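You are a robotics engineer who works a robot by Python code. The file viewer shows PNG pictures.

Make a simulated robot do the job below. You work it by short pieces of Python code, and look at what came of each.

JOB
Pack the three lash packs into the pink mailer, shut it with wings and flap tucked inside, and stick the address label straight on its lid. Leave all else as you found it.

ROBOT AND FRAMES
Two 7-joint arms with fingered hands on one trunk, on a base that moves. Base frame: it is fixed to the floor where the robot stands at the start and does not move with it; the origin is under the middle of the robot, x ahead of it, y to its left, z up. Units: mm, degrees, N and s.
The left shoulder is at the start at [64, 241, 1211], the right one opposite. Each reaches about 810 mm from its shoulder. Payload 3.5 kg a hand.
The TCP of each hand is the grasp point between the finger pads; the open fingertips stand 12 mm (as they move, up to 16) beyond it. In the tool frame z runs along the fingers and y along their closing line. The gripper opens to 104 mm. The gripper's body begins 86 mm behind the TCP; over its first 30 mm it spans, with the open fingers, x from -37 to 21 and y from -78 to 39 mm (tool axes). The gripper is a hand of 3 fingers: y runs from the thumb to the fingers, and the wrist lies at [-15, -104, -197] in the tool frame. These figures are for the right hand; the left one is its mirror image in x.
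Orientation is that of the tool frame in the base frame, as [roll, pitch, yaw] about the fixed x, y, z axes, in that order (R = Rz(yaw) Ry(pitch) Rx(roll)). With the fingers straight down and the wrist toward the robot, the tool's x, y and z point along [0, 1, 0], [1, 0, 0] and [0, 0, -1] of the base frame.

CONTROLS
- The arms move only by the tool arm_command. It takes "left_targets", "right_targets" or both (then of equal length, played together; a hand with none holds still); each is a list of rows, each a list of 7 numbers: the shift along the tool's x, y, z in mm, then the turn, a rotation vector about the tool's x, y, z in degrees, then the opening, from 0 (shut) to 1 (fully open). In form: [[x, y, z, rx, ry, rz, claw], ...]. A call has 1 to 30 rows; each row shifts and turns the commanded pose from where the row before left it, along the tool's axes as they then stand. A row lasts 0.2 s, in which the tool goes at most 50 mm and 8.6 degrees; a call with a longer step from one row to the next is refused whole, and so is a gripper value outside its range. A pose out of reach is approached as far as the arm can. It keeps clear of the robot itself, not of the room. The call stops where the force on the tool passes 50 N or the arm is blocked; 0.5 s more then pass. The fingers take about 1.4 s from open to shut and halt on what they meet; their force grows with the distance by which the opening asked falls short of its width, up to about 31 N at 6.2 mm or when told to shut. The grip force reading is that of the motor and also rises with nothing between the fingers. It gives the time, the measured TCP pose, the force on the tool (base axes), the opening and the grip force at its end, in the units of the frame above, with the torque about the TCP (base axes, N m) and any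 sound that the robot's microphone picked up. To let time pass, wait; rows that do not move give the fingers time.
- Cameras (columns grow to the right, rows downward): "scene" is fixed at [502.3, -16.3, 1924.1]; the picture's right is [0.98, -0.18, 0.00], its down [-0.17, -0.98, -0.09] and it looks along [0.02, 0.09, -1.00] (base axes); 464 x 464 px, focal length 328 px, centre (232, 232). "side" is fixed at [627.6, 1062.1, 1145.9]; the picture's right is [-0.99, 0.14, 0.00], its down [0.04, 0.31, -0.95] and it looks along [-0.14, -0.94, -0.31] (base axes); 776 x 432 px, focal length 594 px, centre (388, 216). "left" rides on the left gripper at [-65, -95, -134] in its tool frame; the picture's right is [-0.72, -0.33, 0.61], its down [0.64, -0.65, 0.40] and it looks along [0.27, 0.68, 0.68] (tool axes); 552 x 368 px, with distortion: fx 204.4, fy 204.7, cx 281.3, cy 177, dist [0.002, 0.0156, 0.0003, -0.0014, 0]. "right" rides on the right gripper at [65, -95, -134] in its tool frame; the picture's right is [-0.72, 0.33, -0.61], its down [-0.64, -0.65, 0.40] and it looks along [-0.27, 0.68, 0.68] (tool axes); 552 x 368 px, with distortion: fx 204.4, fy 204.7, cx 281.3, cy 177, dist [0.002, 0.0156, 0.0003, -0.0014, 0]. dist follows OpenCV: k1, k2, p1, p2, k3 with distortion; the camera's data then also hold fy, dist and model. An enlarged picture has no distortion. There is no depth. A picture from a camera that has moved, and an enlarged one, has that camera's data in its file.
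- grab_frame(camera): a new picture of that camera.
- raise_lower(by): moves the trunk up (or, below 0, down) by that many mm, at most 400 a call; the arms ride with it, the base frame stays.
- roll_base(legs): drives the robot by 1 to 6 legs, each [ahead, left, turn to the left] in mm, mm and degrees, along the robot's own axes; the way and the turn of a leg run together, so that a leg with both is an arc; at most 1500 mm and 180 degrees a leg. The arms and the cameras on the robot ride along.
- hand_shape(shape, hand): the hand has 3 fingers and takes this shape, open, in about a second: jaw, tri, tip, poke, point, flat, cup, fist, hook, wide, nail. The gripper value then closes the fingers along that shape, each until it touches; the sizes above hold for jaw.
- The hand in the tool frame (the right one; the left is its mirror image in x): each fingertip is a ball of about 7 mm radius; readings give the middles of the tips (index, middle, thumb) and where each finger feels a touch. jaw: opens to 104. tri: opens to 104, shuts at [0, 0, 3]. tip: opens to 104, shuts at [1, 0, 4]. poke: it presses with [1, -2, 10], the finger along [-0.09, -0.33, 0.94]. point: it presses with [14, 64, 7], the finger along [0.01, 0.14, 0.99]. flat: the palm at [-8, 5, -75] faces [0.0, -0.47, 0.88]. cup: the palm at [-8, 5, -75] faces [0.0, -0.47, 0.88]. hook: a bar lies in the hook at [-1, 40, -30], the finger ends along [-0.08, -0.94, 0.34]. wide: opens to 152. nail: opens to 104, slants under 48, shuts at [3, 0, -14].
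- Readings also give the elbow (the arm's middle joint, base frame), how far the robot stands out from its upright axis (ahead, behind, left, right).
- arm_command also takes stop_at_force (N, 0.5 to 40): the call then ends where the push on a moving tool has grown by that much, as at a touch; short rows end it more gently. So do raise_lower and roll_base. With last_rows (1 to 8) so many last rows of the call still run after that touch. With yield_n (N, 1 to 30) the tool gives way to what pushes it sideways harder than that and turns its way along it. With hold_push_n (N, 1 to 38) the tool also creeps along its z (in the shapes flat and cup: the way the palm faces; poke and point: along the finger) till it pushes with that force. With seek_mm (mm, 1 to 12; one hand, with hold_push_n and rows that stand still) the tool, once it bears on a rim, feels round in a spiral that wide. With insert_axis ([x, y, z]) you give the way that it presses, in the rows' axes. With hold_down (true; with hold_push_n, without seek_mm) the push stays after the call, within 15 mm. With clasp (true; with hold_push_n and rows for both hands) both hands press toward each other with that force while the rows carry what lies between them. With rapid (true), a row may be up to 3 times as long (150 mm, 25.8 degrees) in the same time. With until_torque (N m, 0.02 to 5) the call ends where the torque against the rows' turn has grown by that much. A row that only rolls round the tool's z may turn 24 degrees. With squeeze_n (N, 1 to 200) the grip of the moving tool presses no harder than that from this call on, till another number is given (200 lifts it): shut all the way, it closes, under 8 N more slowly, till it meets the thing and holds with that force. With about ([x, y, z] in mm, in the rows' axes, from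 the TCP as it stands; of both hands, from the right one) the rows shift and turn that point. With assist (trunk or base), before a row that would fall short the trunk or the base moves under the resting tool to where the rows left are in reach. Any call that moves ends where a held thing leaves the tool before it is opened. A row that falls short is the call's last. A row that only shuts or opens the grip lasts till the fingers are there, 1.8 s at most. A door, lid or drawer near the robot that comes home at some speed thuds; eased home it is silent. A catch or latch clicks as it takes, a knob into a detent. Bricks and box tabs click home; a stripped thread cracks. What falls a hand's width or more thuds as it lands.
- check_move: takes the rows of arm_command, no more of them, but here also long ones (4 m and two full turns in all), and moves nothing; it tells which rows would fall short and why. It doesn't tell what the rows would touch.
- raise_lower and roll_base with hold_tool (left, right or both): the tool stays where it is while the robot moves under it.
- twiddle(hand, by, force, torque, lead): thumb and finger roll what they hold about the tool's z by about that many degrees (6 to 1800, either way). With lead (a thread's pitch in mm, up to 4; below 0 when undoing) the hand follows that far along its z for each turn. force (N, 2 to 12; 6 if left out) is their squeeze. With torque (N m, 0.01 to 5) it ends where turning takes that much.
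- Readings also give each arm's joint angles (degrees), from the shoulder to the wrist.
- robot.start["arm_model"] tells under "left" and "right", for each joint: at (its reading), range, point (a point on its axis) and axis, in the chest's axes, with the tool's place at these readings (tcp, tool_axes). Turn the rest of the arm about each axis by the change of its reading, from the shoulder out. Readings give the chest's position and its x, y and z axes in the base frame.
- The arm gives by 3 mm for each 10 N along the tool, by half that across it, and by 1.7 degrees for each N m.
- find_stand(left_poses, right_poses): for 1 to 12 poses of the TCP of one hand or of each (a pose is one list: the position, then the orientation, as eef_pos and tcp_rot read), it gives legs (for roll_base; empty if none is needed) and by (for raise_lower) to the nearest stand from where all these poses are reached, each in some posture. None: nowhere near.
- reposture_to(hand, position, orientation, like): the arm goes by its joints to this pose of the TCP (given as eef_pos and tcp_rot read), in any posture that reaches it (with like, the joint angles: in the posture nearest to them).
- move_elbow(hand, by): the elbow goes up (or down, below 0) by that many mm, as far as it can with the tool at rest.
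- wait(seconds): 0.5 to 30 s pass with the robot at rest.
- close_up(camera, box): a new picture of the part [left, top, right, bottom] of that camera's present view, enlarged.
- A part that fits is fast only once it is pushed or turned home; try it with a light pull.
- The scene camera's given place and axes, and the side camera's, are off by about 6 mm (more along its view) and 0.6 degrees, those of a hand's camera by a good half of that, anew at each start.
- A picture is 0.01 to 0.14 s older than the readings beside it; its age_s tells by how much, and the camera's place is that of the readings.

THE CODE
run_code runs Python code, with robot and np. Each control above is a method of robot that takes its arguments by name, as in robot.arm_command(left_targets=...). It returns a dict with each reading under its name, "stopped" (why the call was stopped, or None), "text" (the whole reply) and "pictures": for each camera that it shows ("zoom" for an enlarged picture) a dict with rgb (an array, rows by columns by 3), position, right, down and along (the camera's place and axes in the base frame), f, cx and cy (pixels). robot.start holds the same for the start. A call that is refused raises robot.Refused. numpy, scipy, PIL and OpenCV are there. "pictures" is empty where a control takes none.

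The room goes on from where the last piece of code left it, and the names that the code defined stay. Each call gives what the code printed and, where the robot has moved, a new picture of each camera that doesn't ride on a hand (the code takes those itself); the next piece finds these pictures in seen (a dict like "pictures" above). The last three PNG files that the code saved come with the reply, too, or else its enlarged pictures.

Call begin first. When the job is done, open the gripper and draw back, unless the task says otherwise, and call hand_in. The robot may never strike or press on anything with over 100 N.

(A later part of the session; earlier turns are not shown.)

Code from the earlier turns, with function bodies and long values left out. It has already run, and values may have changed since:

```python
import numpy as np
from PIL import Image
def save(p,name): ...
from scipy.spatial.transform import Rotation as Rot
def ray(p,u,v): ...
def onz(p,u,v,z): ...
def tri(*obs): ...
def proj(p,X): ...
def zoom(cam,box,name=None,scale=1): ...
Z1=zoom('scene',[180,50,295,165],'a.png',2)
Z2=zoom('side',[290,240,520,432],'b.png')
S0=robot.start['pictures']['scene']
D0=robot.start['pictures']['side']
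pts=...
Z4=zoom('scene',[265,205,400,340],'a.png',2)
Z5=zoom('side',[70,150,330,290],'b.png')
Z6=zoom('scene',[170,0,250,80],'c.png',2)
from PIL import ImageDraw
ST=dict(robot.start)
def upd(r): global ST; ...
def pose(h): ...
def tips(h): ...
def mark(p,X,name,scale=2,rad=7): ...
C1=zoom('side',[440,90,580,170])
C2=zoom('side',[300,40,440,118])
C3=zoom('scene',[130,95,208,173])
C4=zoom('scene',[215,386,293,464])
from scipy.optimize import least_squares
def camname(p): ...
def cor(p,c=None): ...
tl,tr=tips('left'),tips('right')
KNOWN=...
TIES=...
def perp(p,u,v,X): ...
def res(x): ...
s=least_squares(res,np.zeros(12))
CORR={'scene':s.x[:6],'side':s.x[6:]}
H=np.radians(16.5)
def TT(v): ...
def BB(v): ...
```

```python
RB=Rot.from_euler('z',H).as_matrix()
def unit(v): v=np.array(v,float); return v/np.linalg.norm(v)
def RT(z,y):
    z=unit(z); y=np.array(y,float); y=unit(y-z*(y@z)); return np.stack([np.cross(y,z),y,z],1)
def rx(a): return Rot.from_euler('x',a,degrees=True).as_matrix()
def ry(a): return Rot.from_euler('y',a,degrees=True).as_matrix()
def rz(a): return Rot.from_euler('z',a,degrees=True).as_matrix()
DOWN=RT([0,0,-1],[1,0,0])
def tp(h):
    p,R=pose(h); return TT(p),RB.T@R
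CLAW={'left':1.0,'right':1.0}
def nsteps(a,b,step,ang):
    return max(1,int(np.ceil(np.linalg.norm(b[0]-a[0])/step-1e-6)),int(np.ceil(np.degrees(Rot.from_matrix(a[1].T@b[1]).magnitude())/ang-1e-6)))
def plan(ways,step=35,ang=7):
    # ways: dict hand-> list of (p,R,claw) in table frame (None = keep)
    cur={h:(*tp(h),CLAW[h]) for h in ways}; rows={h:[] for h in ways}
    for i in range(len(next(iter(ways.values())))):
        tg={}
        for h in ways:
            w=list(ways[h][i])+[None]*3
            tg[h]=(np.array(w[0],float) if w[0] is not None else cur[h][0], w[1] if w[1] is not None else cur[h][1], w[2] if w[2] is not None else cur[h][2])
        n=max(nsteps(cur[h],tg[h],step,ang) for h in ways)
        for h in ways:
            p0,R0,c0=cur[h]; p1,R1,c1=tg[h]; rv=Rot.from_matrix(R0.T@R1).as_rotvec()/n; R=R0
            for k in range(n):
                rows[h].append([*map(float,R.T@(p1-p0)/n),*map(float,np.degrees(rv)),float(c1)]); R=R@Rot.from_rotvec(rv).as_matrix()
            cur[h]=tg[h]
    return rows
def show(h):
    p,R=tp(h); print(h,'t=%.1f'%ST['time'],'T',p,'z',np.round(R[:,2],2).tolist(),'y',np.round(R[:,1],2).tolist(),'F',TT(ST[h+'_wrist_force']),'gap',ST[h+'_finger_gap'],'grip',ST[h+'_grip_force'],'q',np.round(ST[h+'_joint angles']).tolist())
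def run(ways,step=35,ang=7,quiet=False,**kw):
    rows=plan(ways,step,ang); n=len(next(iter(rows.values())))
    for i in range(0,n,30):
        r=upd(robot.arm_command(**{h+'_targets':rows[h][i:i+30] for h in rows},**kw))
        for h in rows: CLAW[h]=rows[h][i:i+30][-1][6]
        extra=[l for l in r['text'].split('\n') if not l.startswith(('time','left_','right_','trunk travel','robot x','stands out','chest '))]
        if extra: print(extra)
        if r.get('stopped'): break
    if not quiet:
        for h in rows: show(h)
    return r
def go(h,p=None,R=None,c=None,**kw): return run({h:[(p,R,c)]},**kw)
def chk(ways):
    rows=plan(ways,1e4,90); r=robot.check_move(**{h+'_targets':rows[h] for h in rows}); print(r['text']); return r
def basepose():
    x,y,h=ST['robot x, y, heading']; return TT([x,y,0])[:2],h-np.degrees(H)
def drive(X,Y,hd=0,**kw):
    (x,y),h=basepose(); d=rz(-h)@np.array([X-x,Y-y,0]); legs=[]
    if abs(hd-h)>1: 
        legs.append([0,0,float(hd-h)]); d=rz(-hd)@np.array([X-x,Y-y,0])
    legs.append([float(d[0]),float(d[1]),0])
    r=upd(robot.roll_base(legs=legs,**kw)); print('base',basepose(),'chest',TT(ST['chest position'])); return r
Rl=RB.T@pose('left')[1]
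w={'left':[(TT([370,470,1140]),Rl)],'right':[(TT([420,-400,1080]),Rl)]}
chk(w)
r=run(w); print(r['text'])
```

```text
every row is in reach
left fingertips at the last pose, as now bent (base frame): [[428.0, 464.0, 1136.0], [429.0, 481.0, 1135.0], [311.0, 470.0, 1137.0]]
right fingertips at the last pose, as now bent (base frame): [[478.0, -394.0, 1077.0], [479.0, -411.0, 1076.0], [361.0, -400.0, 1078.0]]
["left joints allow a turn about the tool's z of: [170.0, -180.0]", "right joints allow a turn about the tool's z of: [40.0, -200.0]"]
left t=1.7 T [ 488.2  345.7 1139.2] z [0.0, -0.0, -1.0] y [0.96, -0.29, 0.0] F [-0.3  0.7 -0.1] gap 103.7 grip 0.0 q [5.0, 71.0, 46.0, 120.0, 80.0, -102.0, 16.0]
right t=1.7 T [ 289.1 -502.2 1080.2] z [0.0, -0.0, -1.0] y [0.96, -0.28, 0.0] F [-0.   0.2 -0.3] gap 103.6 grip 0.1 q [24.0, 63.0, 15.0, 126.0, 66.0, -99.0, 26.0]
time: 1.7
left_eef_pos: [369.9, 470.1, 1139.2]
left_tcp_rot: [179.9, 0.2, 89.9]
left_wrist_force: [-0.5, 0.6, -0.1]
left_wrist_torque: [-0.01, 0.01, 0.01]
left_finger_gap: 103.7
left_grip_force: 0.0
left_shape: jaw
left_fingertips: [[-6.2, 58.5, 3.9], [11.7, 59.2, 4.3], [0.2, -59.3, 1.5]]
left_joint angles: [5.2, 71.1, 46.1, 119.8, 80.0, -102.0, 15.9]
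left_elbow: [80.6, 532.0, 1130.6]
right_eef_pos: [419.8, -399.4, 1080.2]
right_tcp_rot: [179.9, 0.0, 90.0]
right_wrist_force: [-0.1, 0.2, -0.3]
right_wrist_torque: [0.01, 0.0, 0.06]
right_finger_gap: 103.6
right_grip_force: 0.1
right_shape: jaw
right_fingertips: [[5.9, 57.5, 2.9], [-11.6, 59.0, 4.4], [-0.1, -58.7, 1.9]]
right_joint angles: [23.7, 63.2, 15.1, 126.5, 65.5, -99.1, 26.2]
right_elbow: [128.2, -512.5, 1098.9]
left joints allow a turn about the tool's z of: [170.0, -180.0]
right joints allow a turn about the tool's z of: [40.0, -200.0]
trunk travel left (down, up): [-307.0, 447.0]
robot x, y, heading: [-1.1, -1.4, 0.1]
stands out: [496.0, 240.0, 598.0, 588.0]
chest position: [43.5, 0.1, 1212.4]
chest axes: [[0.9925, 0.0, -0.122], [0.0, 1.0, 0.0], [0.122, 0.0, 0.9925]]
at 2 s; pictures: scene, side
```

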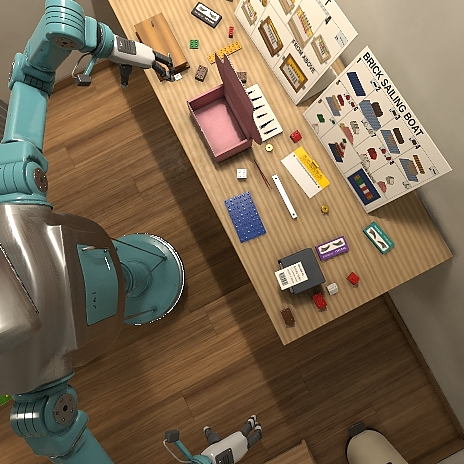

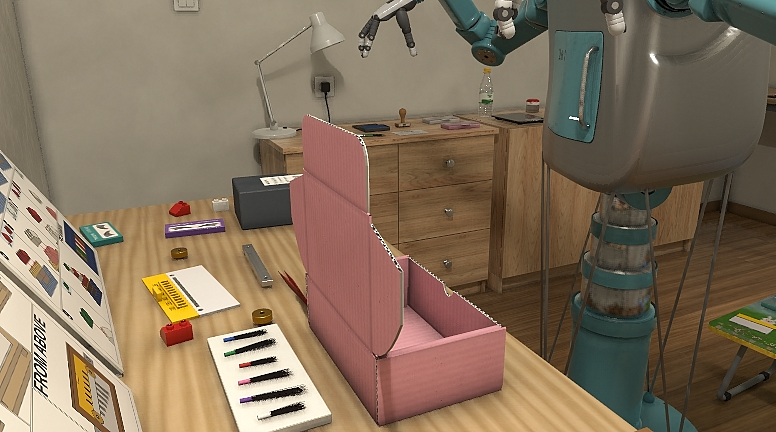

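```python
drive(240,-60)
def P(p,u,v,z,s=1): return TT(onz(cor(p),u/s,v/s,z))
pur=np.array([P(Z4,*a,788,2) for a in [(541,211),(349,287),(388,382),(580,305)]])
teal=np.array([P(Z4,*a,788,2) for a in [(677,180),(752,113),(891,272),(816,339)]])
blk=np.array([P(Z6,*a,790,2) for a in [(337,17),(605,189),(515,314),(245,141)]])
for q in (pur,teal,blk):
    e=[q[(i+1)%4]-q[i] for i in range(4)]
    print(q.mean(0),[(round(np.linalg.norm(x),1),round(np.degrees(np.arctan2(x[1],x[0])),1)) for x in e])
show('left');show('right')
```

```text
base (array([241.5, -59.1]), np.float64(-0.10000000000000142)) chest [ 283.3  -57.3 1212.4]
[ 799.9 -263.6  788. ] [(np.float64(104.4), np.float64(174.5)), (np.float64(50.8), np.float64(-95.8)), (np.float64(104.1), np.float64(-5.3)), (np.float64(50.5), np.float64(83.9))]
[ 959.2 -304.9  788. ] [(np.float64(51.7), np.float64(14.1)), (np.float64(103.9), np.float64(-77.5)), (np.float64(51.3), np.float64(-166.2)), (np.float64(103.6), np.float64(102.7))]
[798.9 705.5 790. ] [(np.float64(104.4), np.float64(-61.6)), (np.float64(51.0), np.float64(-150.8)), (np.float64(104.8), np.float64(118.6)), (np.float64(51.4), np.float64(28.8))]
left t=4.8 T [ 608.   413.3 1139.1] z [0.0, -0.0, -1.0] y [1.0, 0.0, 0.0] F [ 0.  -0.5 -0.2] gap 103.7 grip 0.0 q [5.0, 71.0, 46.0, 120.0, 80.0, -102.0, 16.0]
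right t=4.8 T [ 659.8 -457.2 1079.1] z [-0.0, 0.0, -1.0] y [1.0, -0.0, -0.0] F [-0.4 -0.5  0.6] gap 103.6 grip 0.0 q [24.0, 63.0, 15.0, 126.0, 66.0, -99.0, 26.0]
at 5 s; pictures: scene, side
```

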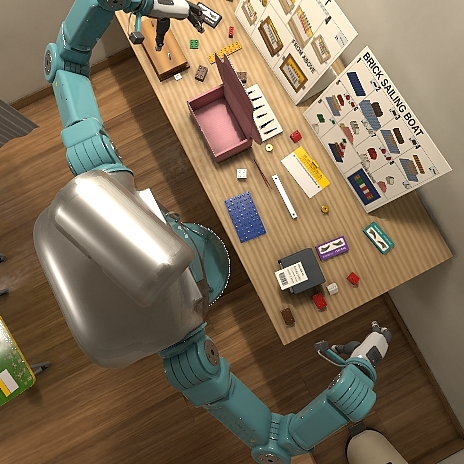

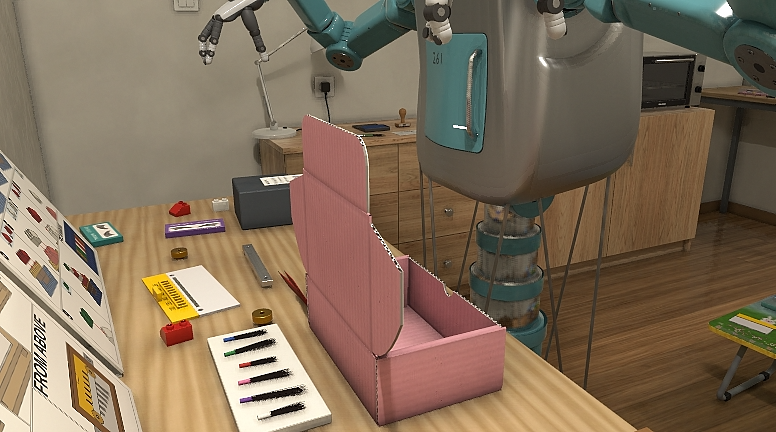

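```python
def RD(yaw): return rz(yaw)@DOWN
chk({'right':[([800,-263.6,920],RD(84.5)),([800,-263.6,790],)]})
chk({'right':[([959,-305,920],RD(13.5)),([959,-305,790],)]})
```

```text
every row is in reach
right fingertips at the last pose, as now bent (base frame): [[825.0, 31.0, 787.0], [841.0, 36.0, 786.0], [853.0, -82.0, 788.0]]
right hand would fall short: row 2 (row 2: the arm is stretched; short by 58.0 mm and 0.0 degrees; the last pose is in reach with the trunk moved by -100.0 mm; with assist the robot looks for a place from which the rows are in reach)
right fingertips at the last pose, as now bent (base frame): [[1053.0, 16.0, 787.0], [1063.0, 1.0, 786.0], [955.0, -48.0, 788.0]]
at 5 s; pictures: scene, side
```

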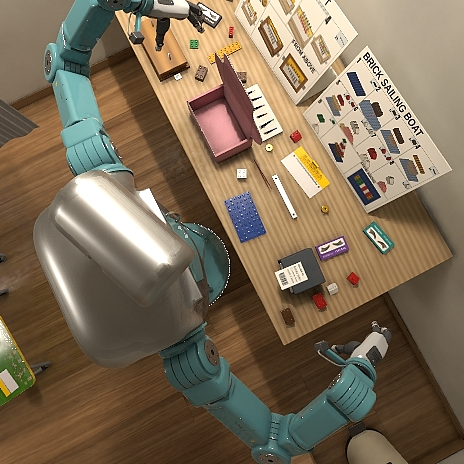

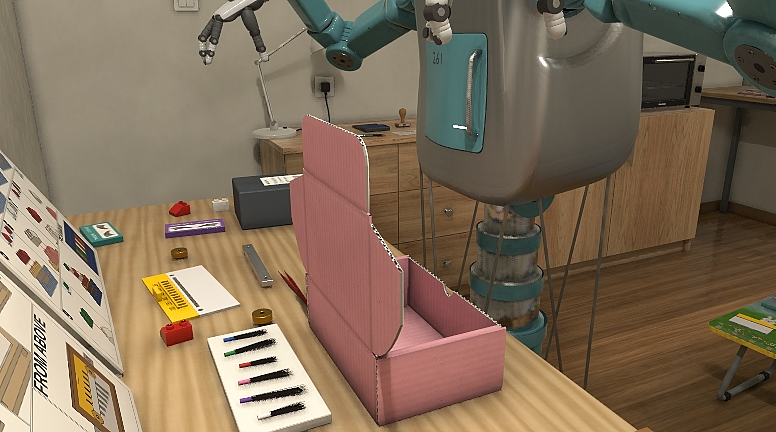

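```python
def frame(cam,name=None,scale=2):
    p=robot.grab_frame(camera=cam)['pictures'][cam]
    if name:
        im=Image.fromarray(p['rgb']); im.resize((int(im.width*scale),int(im.height*scale)),Image.LANCZOS).save(name)
    return p
def overlay(p,polys,name,scale=2,pts=None):
    p=cor(p); im=Image.fromarray(p['rgb']); im=im.resize((int(im.width*scale),int(im.height*scale)),Image.LANCZOS); d=ImageDraw.Draw(im)
    for q in polys:
        uv=proj(p,BB(q))*scale; d.line([tuple(x) for x in uv]+[tuple(uv[0])],fill=(0,255,0),width=1)
    if pts is not None:
        for u,v in proj(p,BB(np.atleast_2d(pts)))*scale: d.ellipse([u-3,v-3,u+3,v+3],outline=(255,0,0))
    im.save(name)
def look(cam,X,size,name,scale=1,polys=(),pts=None):
    # zoom about table-frame point X, size mm wide
    base=frame(cam) if cam in('left','right') else cor(S0 if cam=='scene' else D0)
    Hh,W=base['rgb'].shape[:2]; u,v=proj(base,BB(X))[0]
    d=(BB(X)-base['position'])@base['along']; w=min(W,size*base['f']/d); h=w*Hh/W
    l=np.clip(u-w/2,0,W-w); t=np.clip(v-h/2,0,Hh-h)
    p=zoom(cam,[int(l),int(t),int(l+w),int(t+h)]); overlay(p,polys,name,scale,pts); return cor(p)
run({'right':[([800,-263.6,960],RD(84.5),0.67),([800,-263.6,850],)]})
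F1=frame('right'); overlay(F1,[pur,teal],'a.png',2,TT(tips('right')))
print(ST['right_fingertips'])
V=look('side',[800,-263,830],300,'b.png',polys=[pur],pts=TT(tips('right')))
```

```text
["right joints allow a turn about the tool's z of: [210.0, -30.0]"]
right t=8.7 T [ 800.8 -262.   848.7] z [0.0, 0.0, -1.0] y [0.09, 1.0, 0.0] F [-0.2  0.6  0.7] gap 69.4 grip 0.1 q [55.0, 25.0, -33.0, 59.0, 75.0, -84.0, -73.0]
[[6.3, 41.6, 4.5], [-10.6, 42.7, 3.4], [0.1, -43.7, 2.7]]
at 9 s; pictures: scene, side, a.png, b.png
```

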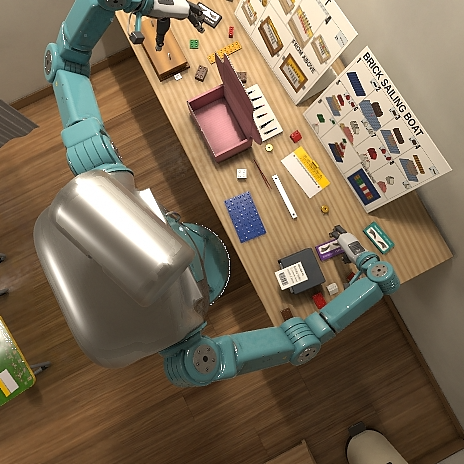

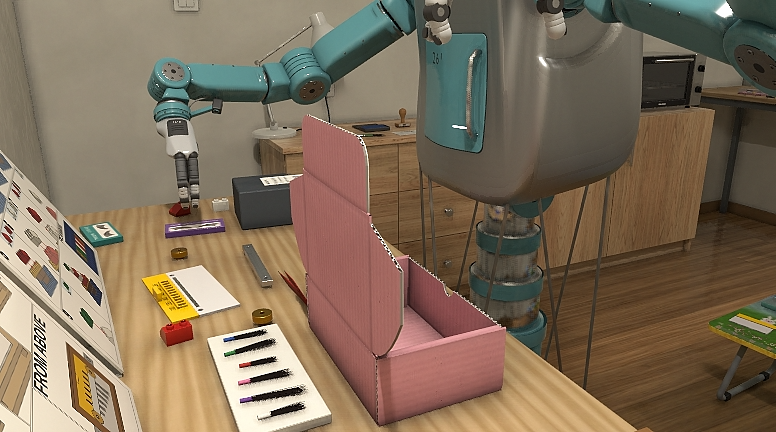

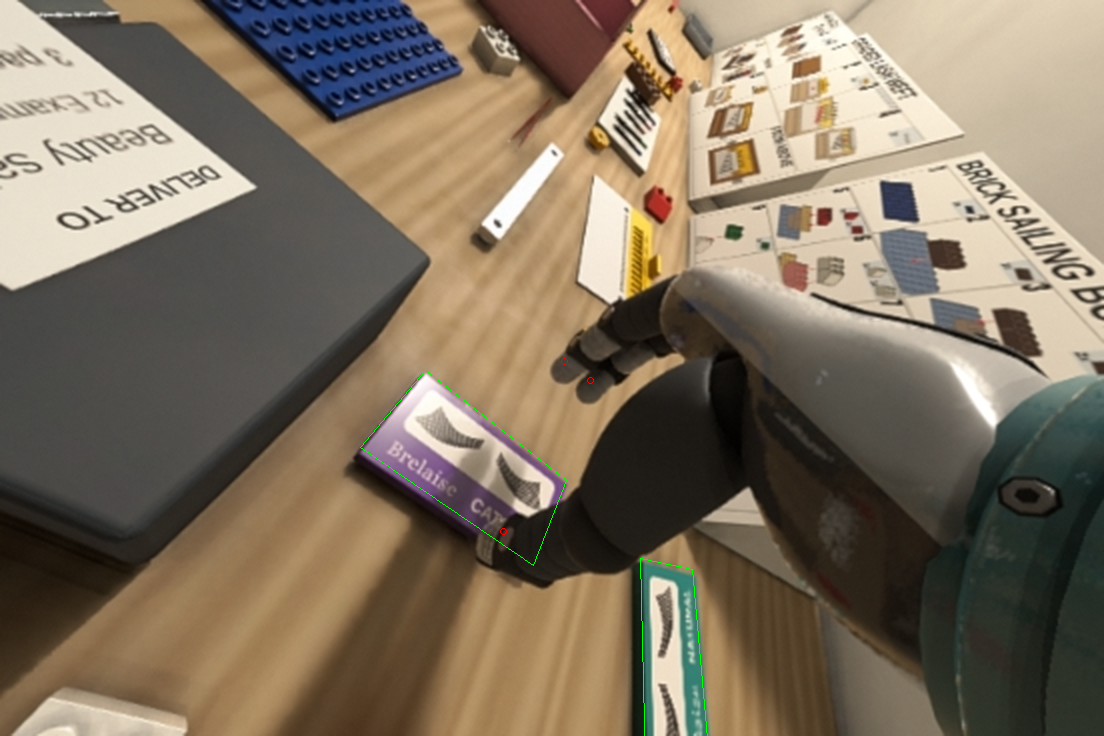

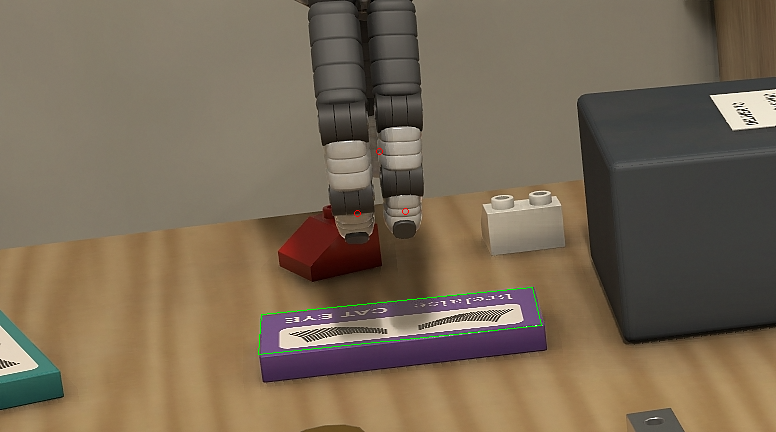

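```python
go('right',[800,-263.6,806],RD(84.5))
r=go('right',[800,-263.6,780],step=2,stop_at_force=3)
print(r['text'])
V=look('side',[800,-263,800],250,'b.png',polys=[pur],pts=TT(tips('right')))
```

```text
["right joints allow a turn about the tool's z of: [200.0, -20.0]"]
right t=9.5 T [ 800.6 -264.   806.8] z [0.0, 0.0, -1.0] y [0.1, 0.99, 0.0] F [ 0.5  0.6 -0.4] gap 69.4 grip 0.1 q [54.0, 22.0, -33.0, 52.0, 74.0, -80.0, -78.0]
STOPPED: stopped in row 11 (right hand): the force on the tool changed by as much as was asked; the commanded pose now lies on the row's line, as far along as the tool got
["right joints allow a turn about the tool's z of: [190.0, -10.0]", "stopped in row 11 (right hand): the force on the tool changed by as much as was asked; the commanded pose now lies on the row's line, as far along as the tool got"]
right t=12.1 T [ 799.8 -263.2  792. ] z [0.0, 0.01, -1.0] y [0.1, 0.99, 0.01] F [-0.8 -0.6  1.1] gap 69.1 grip 0.2 q [53.0, 21.0, -33.0, 49.0, 74.0, -78.0, -81.0]
time: 12.1
left_eef_pos: [465.4, 569.0, 1139.2]
left_tcp_rot: [179.8, 0.1, 106.6]
left_wrist_force: [0.1, -0.3, 0.4]
left_wrist_torque: [0.01, -0.01, -0.01]
left_finger_gap: 103.7
left_grip_force: 0.1
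left_shape: jaw
left_fingertips: [[-6.2, 58.5, 3.9], [11.7, 59.2, 4.3], [0.2, -59.3, 1.5]]
left_joint angles: [5.1, 71.0, 46.1, 119.9, 79.9, -102.0, 15.9]
left_elbow: [171.0, 545.5, 1131.9]
right_eef_pos: [841.6, -25.2, 792.0]
right_tcp_rot: [179.7, 0.1, -169.3]
right_wrist_force: [-0.6, -0.8, 1.1]
right_wrist_torque: [0.01, 0.0, 0.02]
right_finger_gap: 69.1
right_grip_force: 0.2
right_shape: jaw
right_fingertips: [[5.8, 40.4, 4.4], [-10.6, 42.7, 3.4], [0.1, -43.7, 2.7]]
right_touch: [-, [-8.7, 42.1, 12.4], -]
right_joint angles: [53.4, 21.3, -33.0, 49.0, 74.0, -78.3, -80.9]
right_elbow: [617.5, -227.7, 1028.5]
right joints allow a turn about the tool's z of: [190.0, -10.0]
trunk travel left (down, up): [-307.0, 447.0]
robot x, y, heading: [248.8, 11.9, 16.4]
stands out: [606.0, 240.0, 598.0, 406.0]
chest position: [287.7, 25.5, 1212.4]
chest axes: [[0.951, 0.2842, -0.1218], [-0.2863, 0.9581, 0.0], [0.1167, 0.0349, 0.9926]]
stopped in row 11 (right hand): the force on the tool changed by as much as was asked; the commanded pose now lies on the row's line, as far along as the tool got
at 12 s; pictures: scene, side, b.png
```

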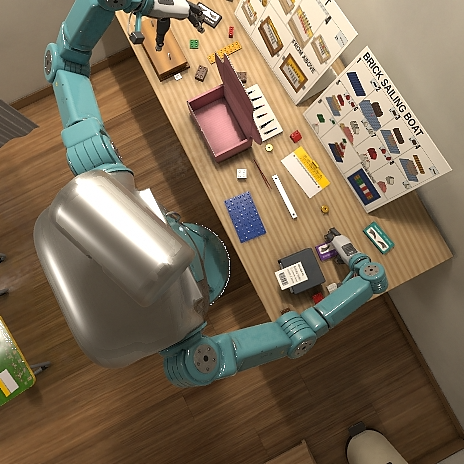

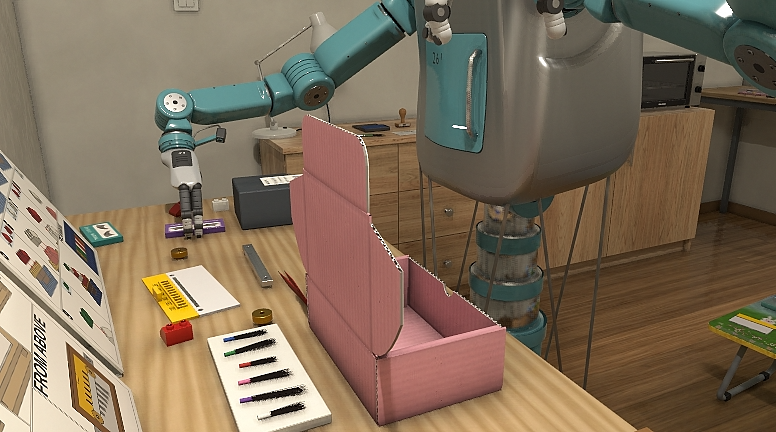

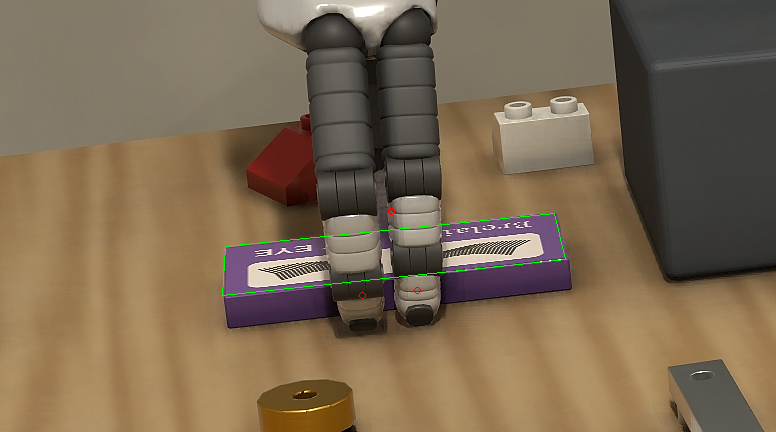

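```python
def touch(h): return [l for l in ST['text'].split('\n') if l.startswith(h+'_touch')]
def grip(h,c,n=1,**kw):
    r=upd(robot.arm_command(**{h+'_targets':[[0,0,0,0,0,0,c]]*n},**kw)); CLAW[h]=c; show(h); print(ST[h+'_fingertips'],touch(h)); return r
grip('right',0.0,2,squeeze_n=8)
V=look('side',[800,-263,800],250,'a.png',polys=[pur],pts=TT(tips('right')))
p,R=tp('right'); go('right',p+[0,0,30],step=8); print(touch('right'))
F1=frame('right','b.png')
V=look('side',[800,-263,810],250,'c.png',polys=[pur],pts=TT(tips('right')))
```

```text
right t=13.6 T [ 799.6 -263.7  792.1] z [0.0, 0.0, -1.0] y [0.1, 0.99, 0.0] F [-0.  -0.8  0.2] gap 48.5 grip 7.9 q [53.0, 21.0, -33.0, 49.0, 74.0, -78.0, -81.0]
[[6.2, 29.6, 4.4], [-10.4, 30.3, 3.6], [0.5, -32.0, 3.0]] ['right_touch: [[5.6, 24.9, 3.7], [-11.1, 25.7, 4.3], [1.1, -28.3, 4.5]]']
STOPPED: stopped in row 4 (right hand): the held thing left the tool; the commanded pose is now the measured one
["right joints allow a turn about the tool's z of: [200.0, -20.0]", 'stopped in row 4 (right hand): the held thing left the tool; the commanded pose is now the measured one']
right t=15.2 T [ 799.8 -264.   819.7] z [0.0, 0.0, -1.0] y [0.1, 0.99, 0.0] F [ 0.  -0.9  0. ] gap 23.7 grip 0.0 q [54.0, 23.0, -32.0, 55.0, 74.0, -81.0, -76.0]
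[]
at 16 s; pictures: scene, side, a.png, b.png, c.png
```

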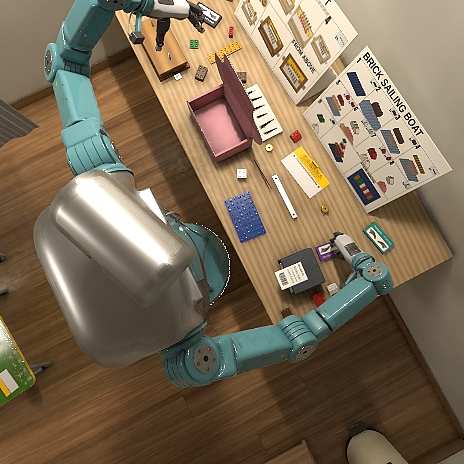

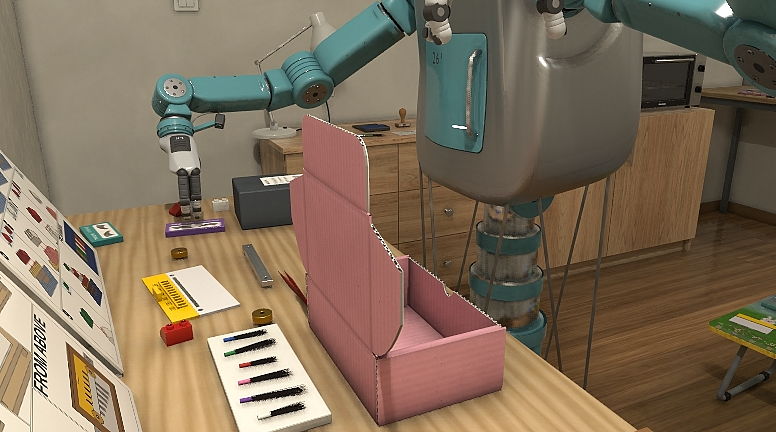

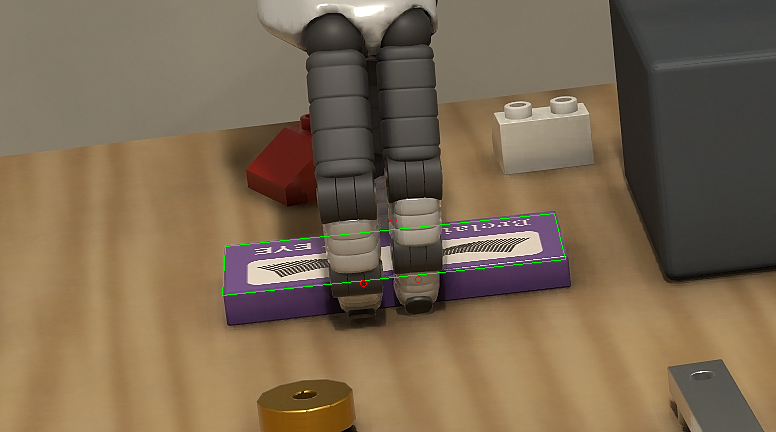

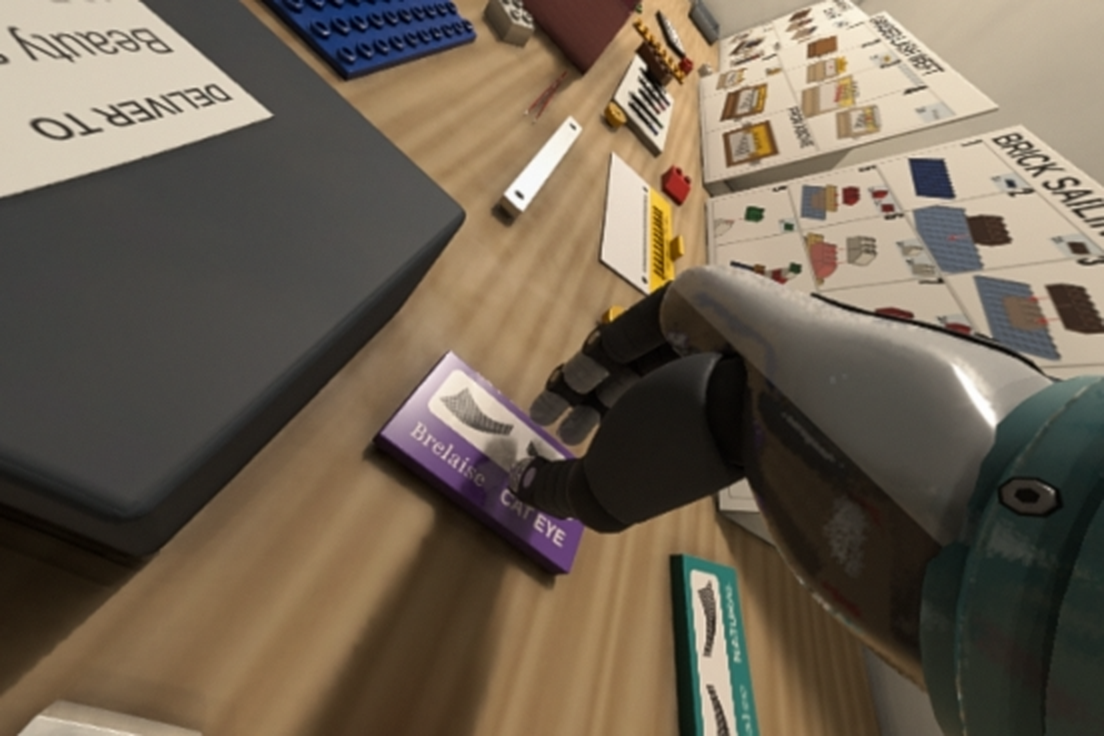

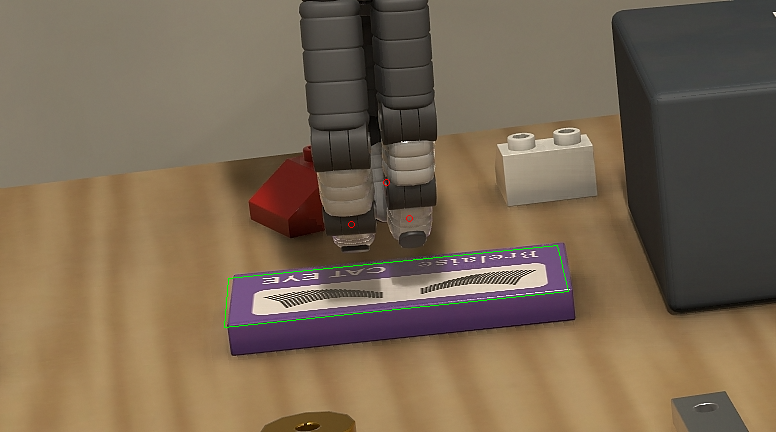

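```python
go('right',[800,-263.6,930],c=0.5)
go('right',[780,-200,930],RD(-8))
ims=[]
for sh in ['jaw','tri','tip','nail']:
    upd(robot.hand_shape(shape=sh,hand='right'))
    for c in ([0.49] if sh!='nail' else [0.58,0.49,0.4]):
        grip('right',c,2)
        look('side',tp('right')[0]+[0,0,20],240,'t.png',pts=TT(tips('right')))
        a=np.array(Image.open('t.png'))[:,150:630]; im=Image.fromarray(a); ImageDraw.Draw(im).text((5,5),sh+' %.2f'%c); ims.append(np.array(im))
import os; os.remove('t.png')
Image.fromarray(np.vstack([np.hstack(ims[:3]),np.hstack(ims[3:])])).save('a.png')
```

```text
["right joints allow a turn about the tool's z of: [130.0, -40.0]"]
right t=17.0 T [ 798.2 -264.   930.8] z [0.0, 0.0, -1.0] y [0.1, 0.99, 0.0] F [-0.5 -0.2  0.3] gap 50.7 grip 0.1 q [59.0, 27.0, -30.0, 69.0, 76.0, -92.0, -62.0]
["right joints allow a turn about the tool's z of: [30.0, -150.0]"]
right t=20.2 T [ 781.8 -199.   928.4] z [0.0, 0.0, -1.0] y [0.99, -0.14, 0.0] F [-0.4 -0.6  0.6] gap 50.7 grip 0.1 q [43.0, 16.0, -34.0, 106.0, 9.0, -100.0, 43.0]
right t=22.7 T [ 781.8 -199.   928.3] z [-0.0, 0.0, -1.0] y [0.99, -0.14, -0.0] F [0.1 0.6 0.8] gap 50.6 grip 0.1 q [43.0, 16.0, -34.0, 106.0, 9.0, -99.0, 43.0]
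[[5.3, 31.4, 4.4], [-11.3, 33.0, 4.4], [-0.4, -33.1, 2.9]] []
right t=25.3 T [ 781.7 -199.1  928.3] z [-0.0, 0.0, -1.0] y [0.99, -0.14, -0.0] F [-0.6 -0.2  0.4] gap 50.9 grip 0.1 q [43.0, 16.0, -34.0, 106.0, 9.0, -99.0, 43.0]
[[8.6, 33.1, 4.7], [-8.3, 32.5, 4.2], [0.3, -33.1, 3.0]] []
right t=28.2 T [ 781.8 -199.   928.3] z [-0.0, 0.0, -1.0] y [0.99, -0.14, -0.0] F [ 0.2 -1.1 -0.2] gap 50.1 grip 0.1 q [43.0, 16.0, -34.0, 106.0, 9.0, -99.0, 43.0]
[[-1.1, 32.3, 4.4], [-10.0, -4.3, -46.6], [-0.4, -33.1, 2.7]] []
right t=31.0 T [ 781.8 -199.   928.3] z [-0.0, 0.0, -1.0] y [0.99, -0.14, -0.0] F [ 0.3 -0.7 -0.5] gap 60.7 grip 0.1 q [43.0, 16.0, -34.0, 106.0, 9.0, -99.0, 43.0]
[[-0.7, 35.7, -5.6], [-9.7, -3.4, -47.4], [1.2, -38.8, -4.6]] []
right t=32.5 T [ 781.8 -199.   928.3] z [-0.0, 0.0, -1.0] y [0.99, -0.14, -0.0] F [-0.  -0.1 -0.1] gap 50.8 grip 0.1 q [43.0, 16.0, -34.0, 106.0, 9.0, -99.0, 43.0]
[[0.4, 33.1, -11.9], [-9.3, -3.9, -48.0], [-0.2, -33.2, -11.8]] []
right t=33.6 T [ 781.7 -199.1  928.3] z [-0.0, 0.0, -1.0] y [0.99, -0.14, -0.0] F [ 0.   0.8 -0.2] gap 42.9 grip 0.1 q [43.0, 16.0, -34.0, 106.0, 9.0, -99.0, 43.0]
[[0.8, 28.1, -13.6], [-9.3, -3.9, -48.0], [1.0, -28.9, -14.5]] []
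at 34 s; pictures: scene, side, a.png
```

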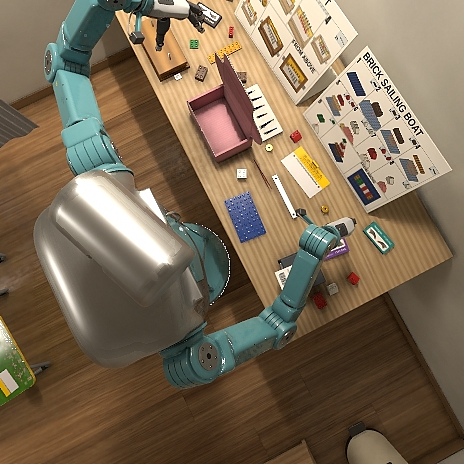

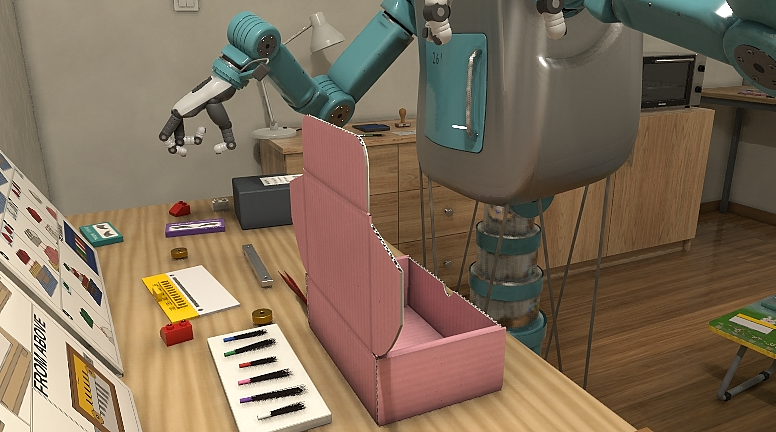

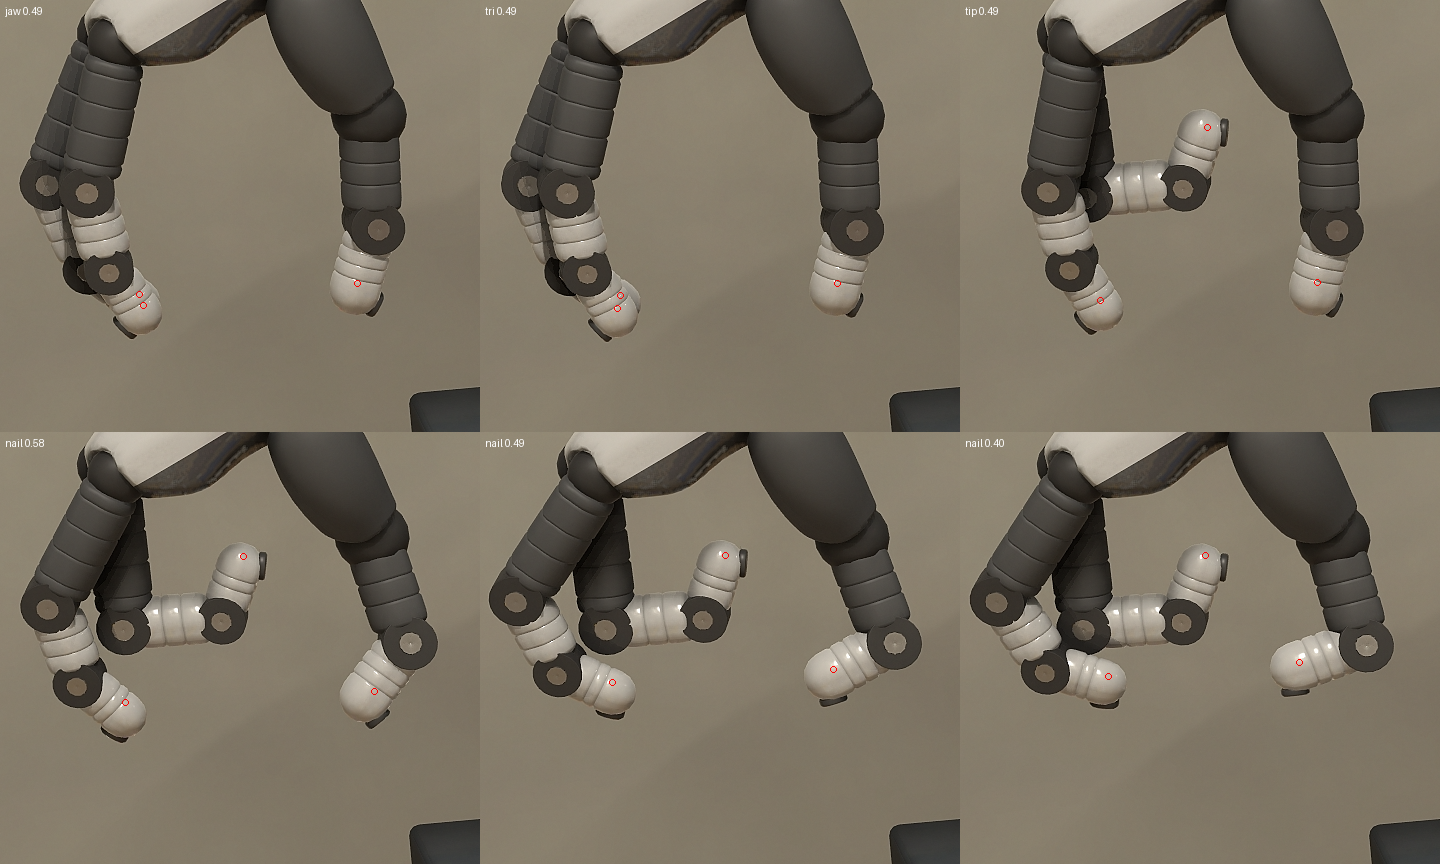

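```python
upd(robot.hand_shape(shape='tri',hand='right')); CLAW['right']=1
def RG(yaw,t=1.5): return rz(yaw)@ry(-t)@DOWN   # thumb side lower by t degrees
print(RG(0)@np.array([0,-33,0]))
run({'right':[([800,-264,930],RG(84.5),0.6),([800,-264.5,830],)]})
go('right',[800,-264.5,800],RG(84.5),step=15)
r=go('right',[800,-264.5,784],RG(84.5),step=2,stop_at_force=3); print(touch('right'))
grip('right',0.6,4,hold_push_n=5)
V=look('side',[800,-263,800],250,'a.png',polys=[pur],pts=TT(tips('right')))
F1=look('right',[800,-263,790],200,'b.png',1.5,polys=[pur],pts=TT(tips('right')))
```

```text
[-33.    0.   -0.9]
["right joints allow a turn about the tool's z of: [200.0, -20.0]"]
right t=38.4 T [ 800.4 -264.   830.8] z [0.01, 0.03, -1.0] y [0.1, 0.99, 0.03] F [ 0.2  0.6 -1. ] gap 62.3 grip 0.0 q [53.0, 24.0, -32.0, 57.0, 76.0, -82.0, -76.0]
["right joints allow a turn about the tool's z of: [200.0, -20.0]"]
right t=39.5 T [ 798.5 -265.6  799.8] z [-0.0, 0.02, -1.0] y [0.1, 1.0, 0.02] F [ 0.   0.  -0.7] gap 62.3 grip 0.0 q [53.0, 22.0, -32.0, 50.0, 75.0, -80.0, -81.0]
STOPPED: stopped in row 5 (right hand): the force on the tool changed by as much as was asked; the commanded pose now lies on the row's line, as far along as the tool got
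["right joints allow a turn about the tool's z of: [190.0, -10.0]", "stopped in row 5 (right hand): the force on the tool changed by as much as was asked; the commanded pose now lies on the row's line, as far along as the tool got"]
right t=41.0 T [ 800.7 -264.6  792.6] z [0.0, 0.02, -1.0] y [0.1, 1.0, 0.02] F [-0.3 -0.   0.6] gap 62.3 grip 0.1 q [54.0, 21.0, -32.0, 48.0, 75.0, -79.0, -82.0]
[]
right t=42.0 T [ 801.2 -264.5  792.1] z [0.0, 0.02, -1.0] y [0.1, 1.0, 0.02] F [-1.   1.1  5. ] gap 62.0 grip 0.0 q [54.0, 21.0, -32.0, 48.0, 74.0, -79.0, -82.0]
[[7.8, 37.7, 3.4], [-8.9, 37.6, 4.0], [0.1, -39.0, 3.5]] ['right_touch: [-, -, [4.0, -43.8, 11.0]]']
at 42 s; pictures: scene, side, a.png, b.png
```

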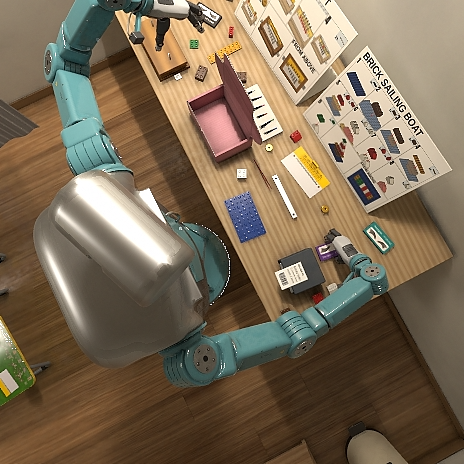

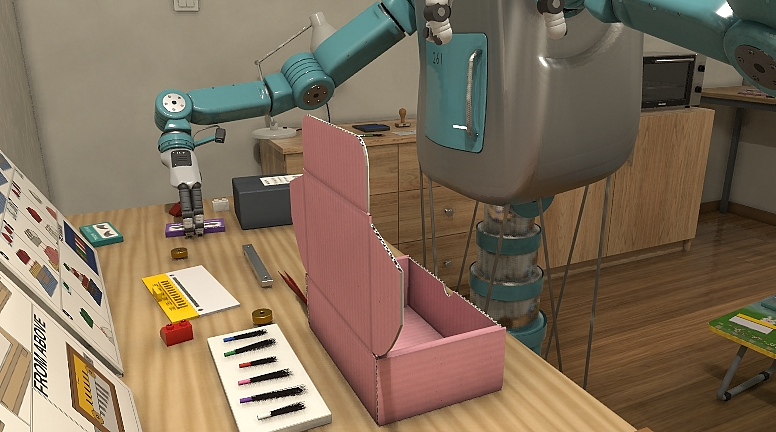

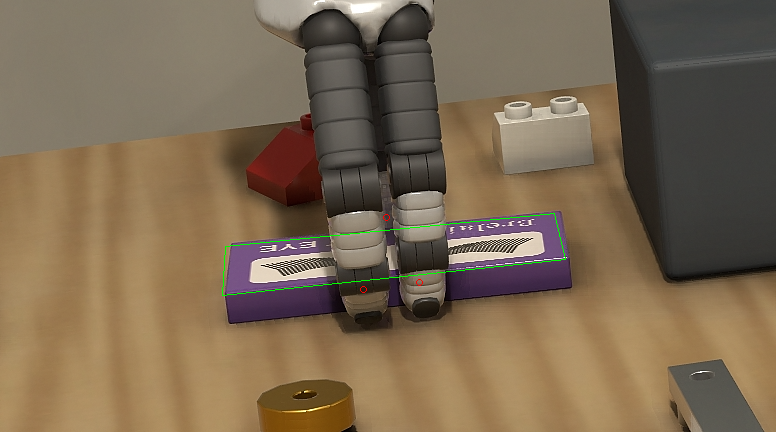

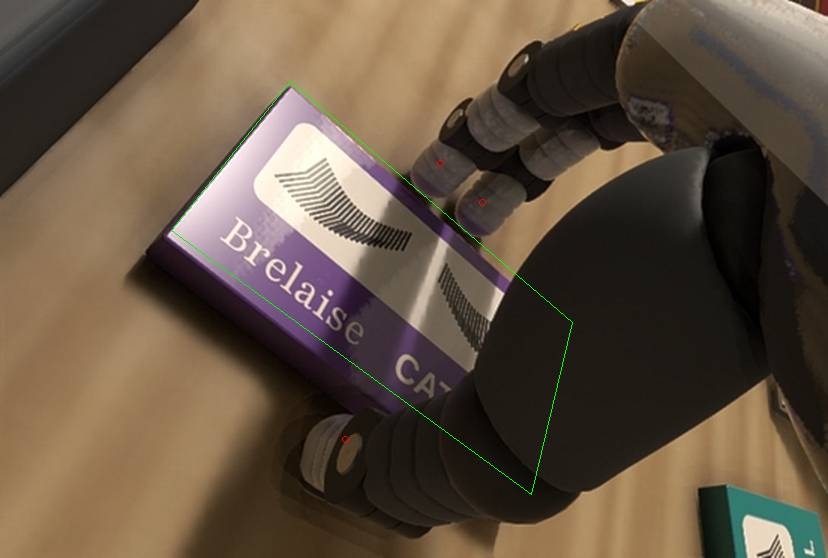

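```python
grip('right',0.0,6,hold_push_n=5,squeeze_n=6)
V=look('side',[800,-263,800],200,'a.png',polys=[pur],pts=TT(tips('right')))
p,R=tp('right'); go('right',p+[0,0,8],step=2); print(touch('right'))
upd(robot.wait(seconds=1)); show('right'); print(touch('right'))
V=look('side',[800,-263,800],200,'b.png',polys=[pur],pts=TT(tips('right')))
```

```text
right t=44.0 T [ 801.  -264.7  792.6] z [0.0, 0.02, -1.0] y [0.09, 1.0, 0.02] F [ 0.7 -1.7  3.9] gap 45.8 grip 5.8 q [54.0, 21.0, -32.0, 48.0, 74.0, -79.0, -82.0]
[[8.6, 26.4, 3.4], [-9.3, 26.4, 3.4], [0.7, -36.2, 2.9]] ['right_touch: [[8.7, 20.7, 3.6], [-8.8, 21.0, 4.0], [2.0, -35.0, 7.4]]']
["right joints allow a turn about the tool's z of: [200.0, -10.0]"]
right t=45.1 T [ 800.5 -264.1  797.7] z [0.0, 0.02, -1.0] y [0.1, 1.0, 0.02] F [-0.5  0.1 -0.6] gap 45.3 grip 6.2 q [53.0, 22.0, -32.0, 50.0, 75.0, -79.0, -81.0]
['right_touch: [[8.8, 21.9, 4.2], [-8.1, 20.5, 4.1], [-0.5, -30.3, 2.6]]']
right t=46.1 T [ 800.6 -264.3  797.6] z [0.0, 0.02, -1.0] y [0.1, 1.0, 0.02] F [-0.7  0.2 -0.6] gap 45.3 grip 6.2 q [53.0, 22.0, -32.0, 49.0, 75.0, -79.0, -81.0]
['right_touch: [[8.8, 21.2, 4.3], [-8.6, 21.6, 4.1], [-0.5, -30.7, 2.2]]']
at 46 s; pictures: scene, side, a.png, b.png
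```

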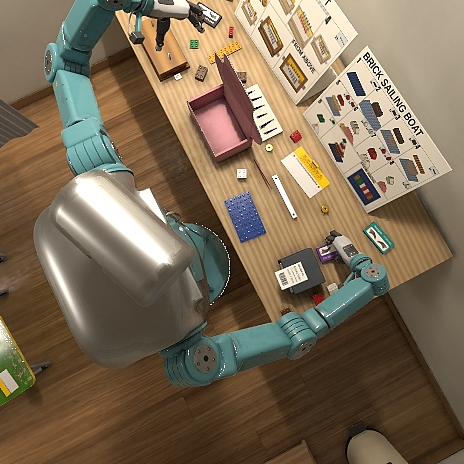

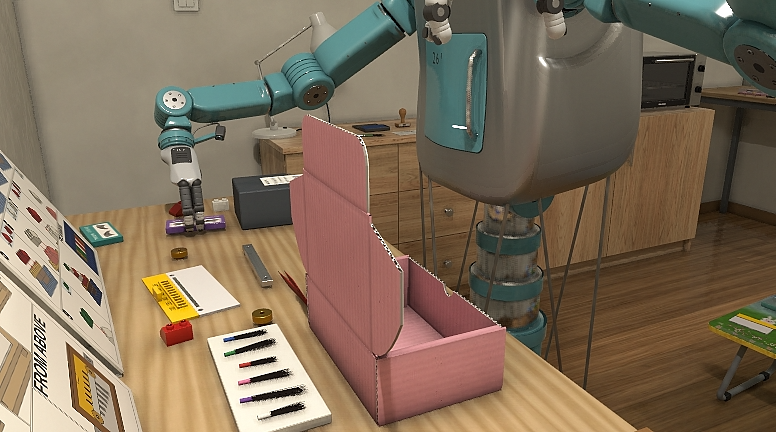

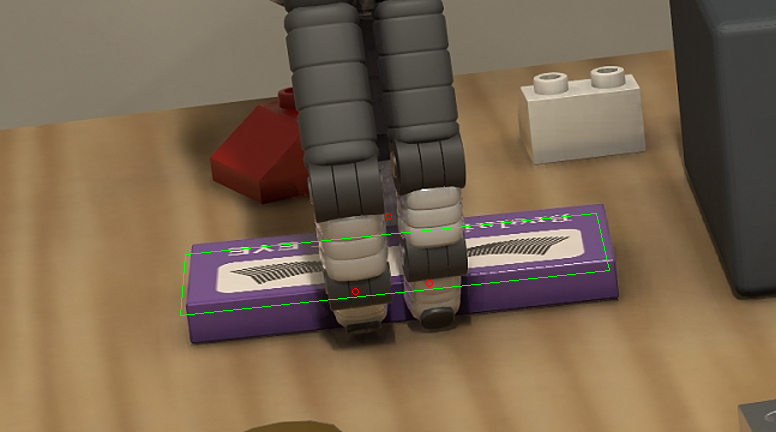

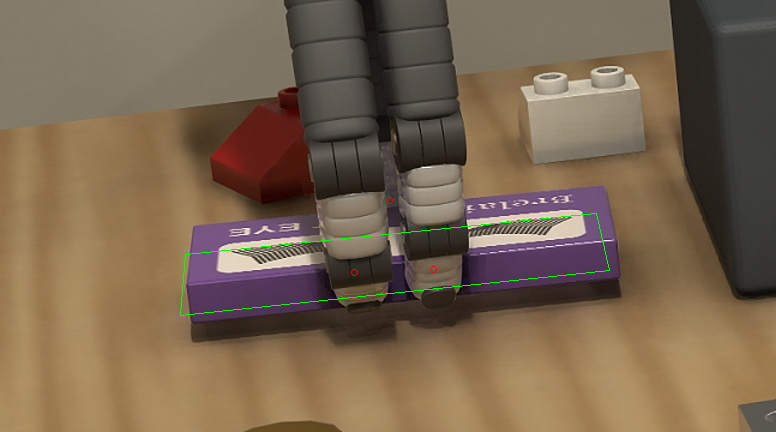

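```python
A=zoom('right',[170,150,330,290])
upd(robot.wait(seconds=15)); show('right'); print(touch('right'))
p,R=tp('right'); run({'right':[(p+[0,15,5],),(p,),(p+[15,0,5],),(p,)]})
print(touch('right'))
B=zoom('right',[170,150,330,290])
Image.fromarray(np.hstack([A['rgb'],B['rgb']])).save('a.png')
V=look('side',[800,-263,800],200,'b.png',polys=[pur],pts=TT(tips('right')))
```

```text
right t=61.1 T [ 800.6 -264.2  797.5] z [0.0, 0.02, -1.0] y [0.1, 1.0, 0.02] F [-0.2 -0.5  0.1] gap 44.8 grip 5.7 q [53.0, 22.0, -32.0, 49.0, 75.0, -79.0, -81.0]
['right_touch: [[8.7, 21.9, 4.1], [-9.5, 21.7, 4.3], [0.4, -29.6, 3.5]]']
["right joints allow a turn about the tool's z of: [200.0, -10.0]"]
right t=62.5 T [ 799.4 -264.4  799.6] z [0.0, 0.02, -1.0] y [0.1, 1.0, 0.02] F [-0.5  0.2  0.3] gap 44.8 grip 5.9 q [53.0, 22.0, -32.0, 50.0, 74.0, -80.0, -81.0]
['right_touch: [[8.7, 22.0, 3.4], [-9.4, 20.6, 4.4], [0.1, -30.2, 3.6]]']
at 62 s; pictures: scene, side, a.png, b.png
```

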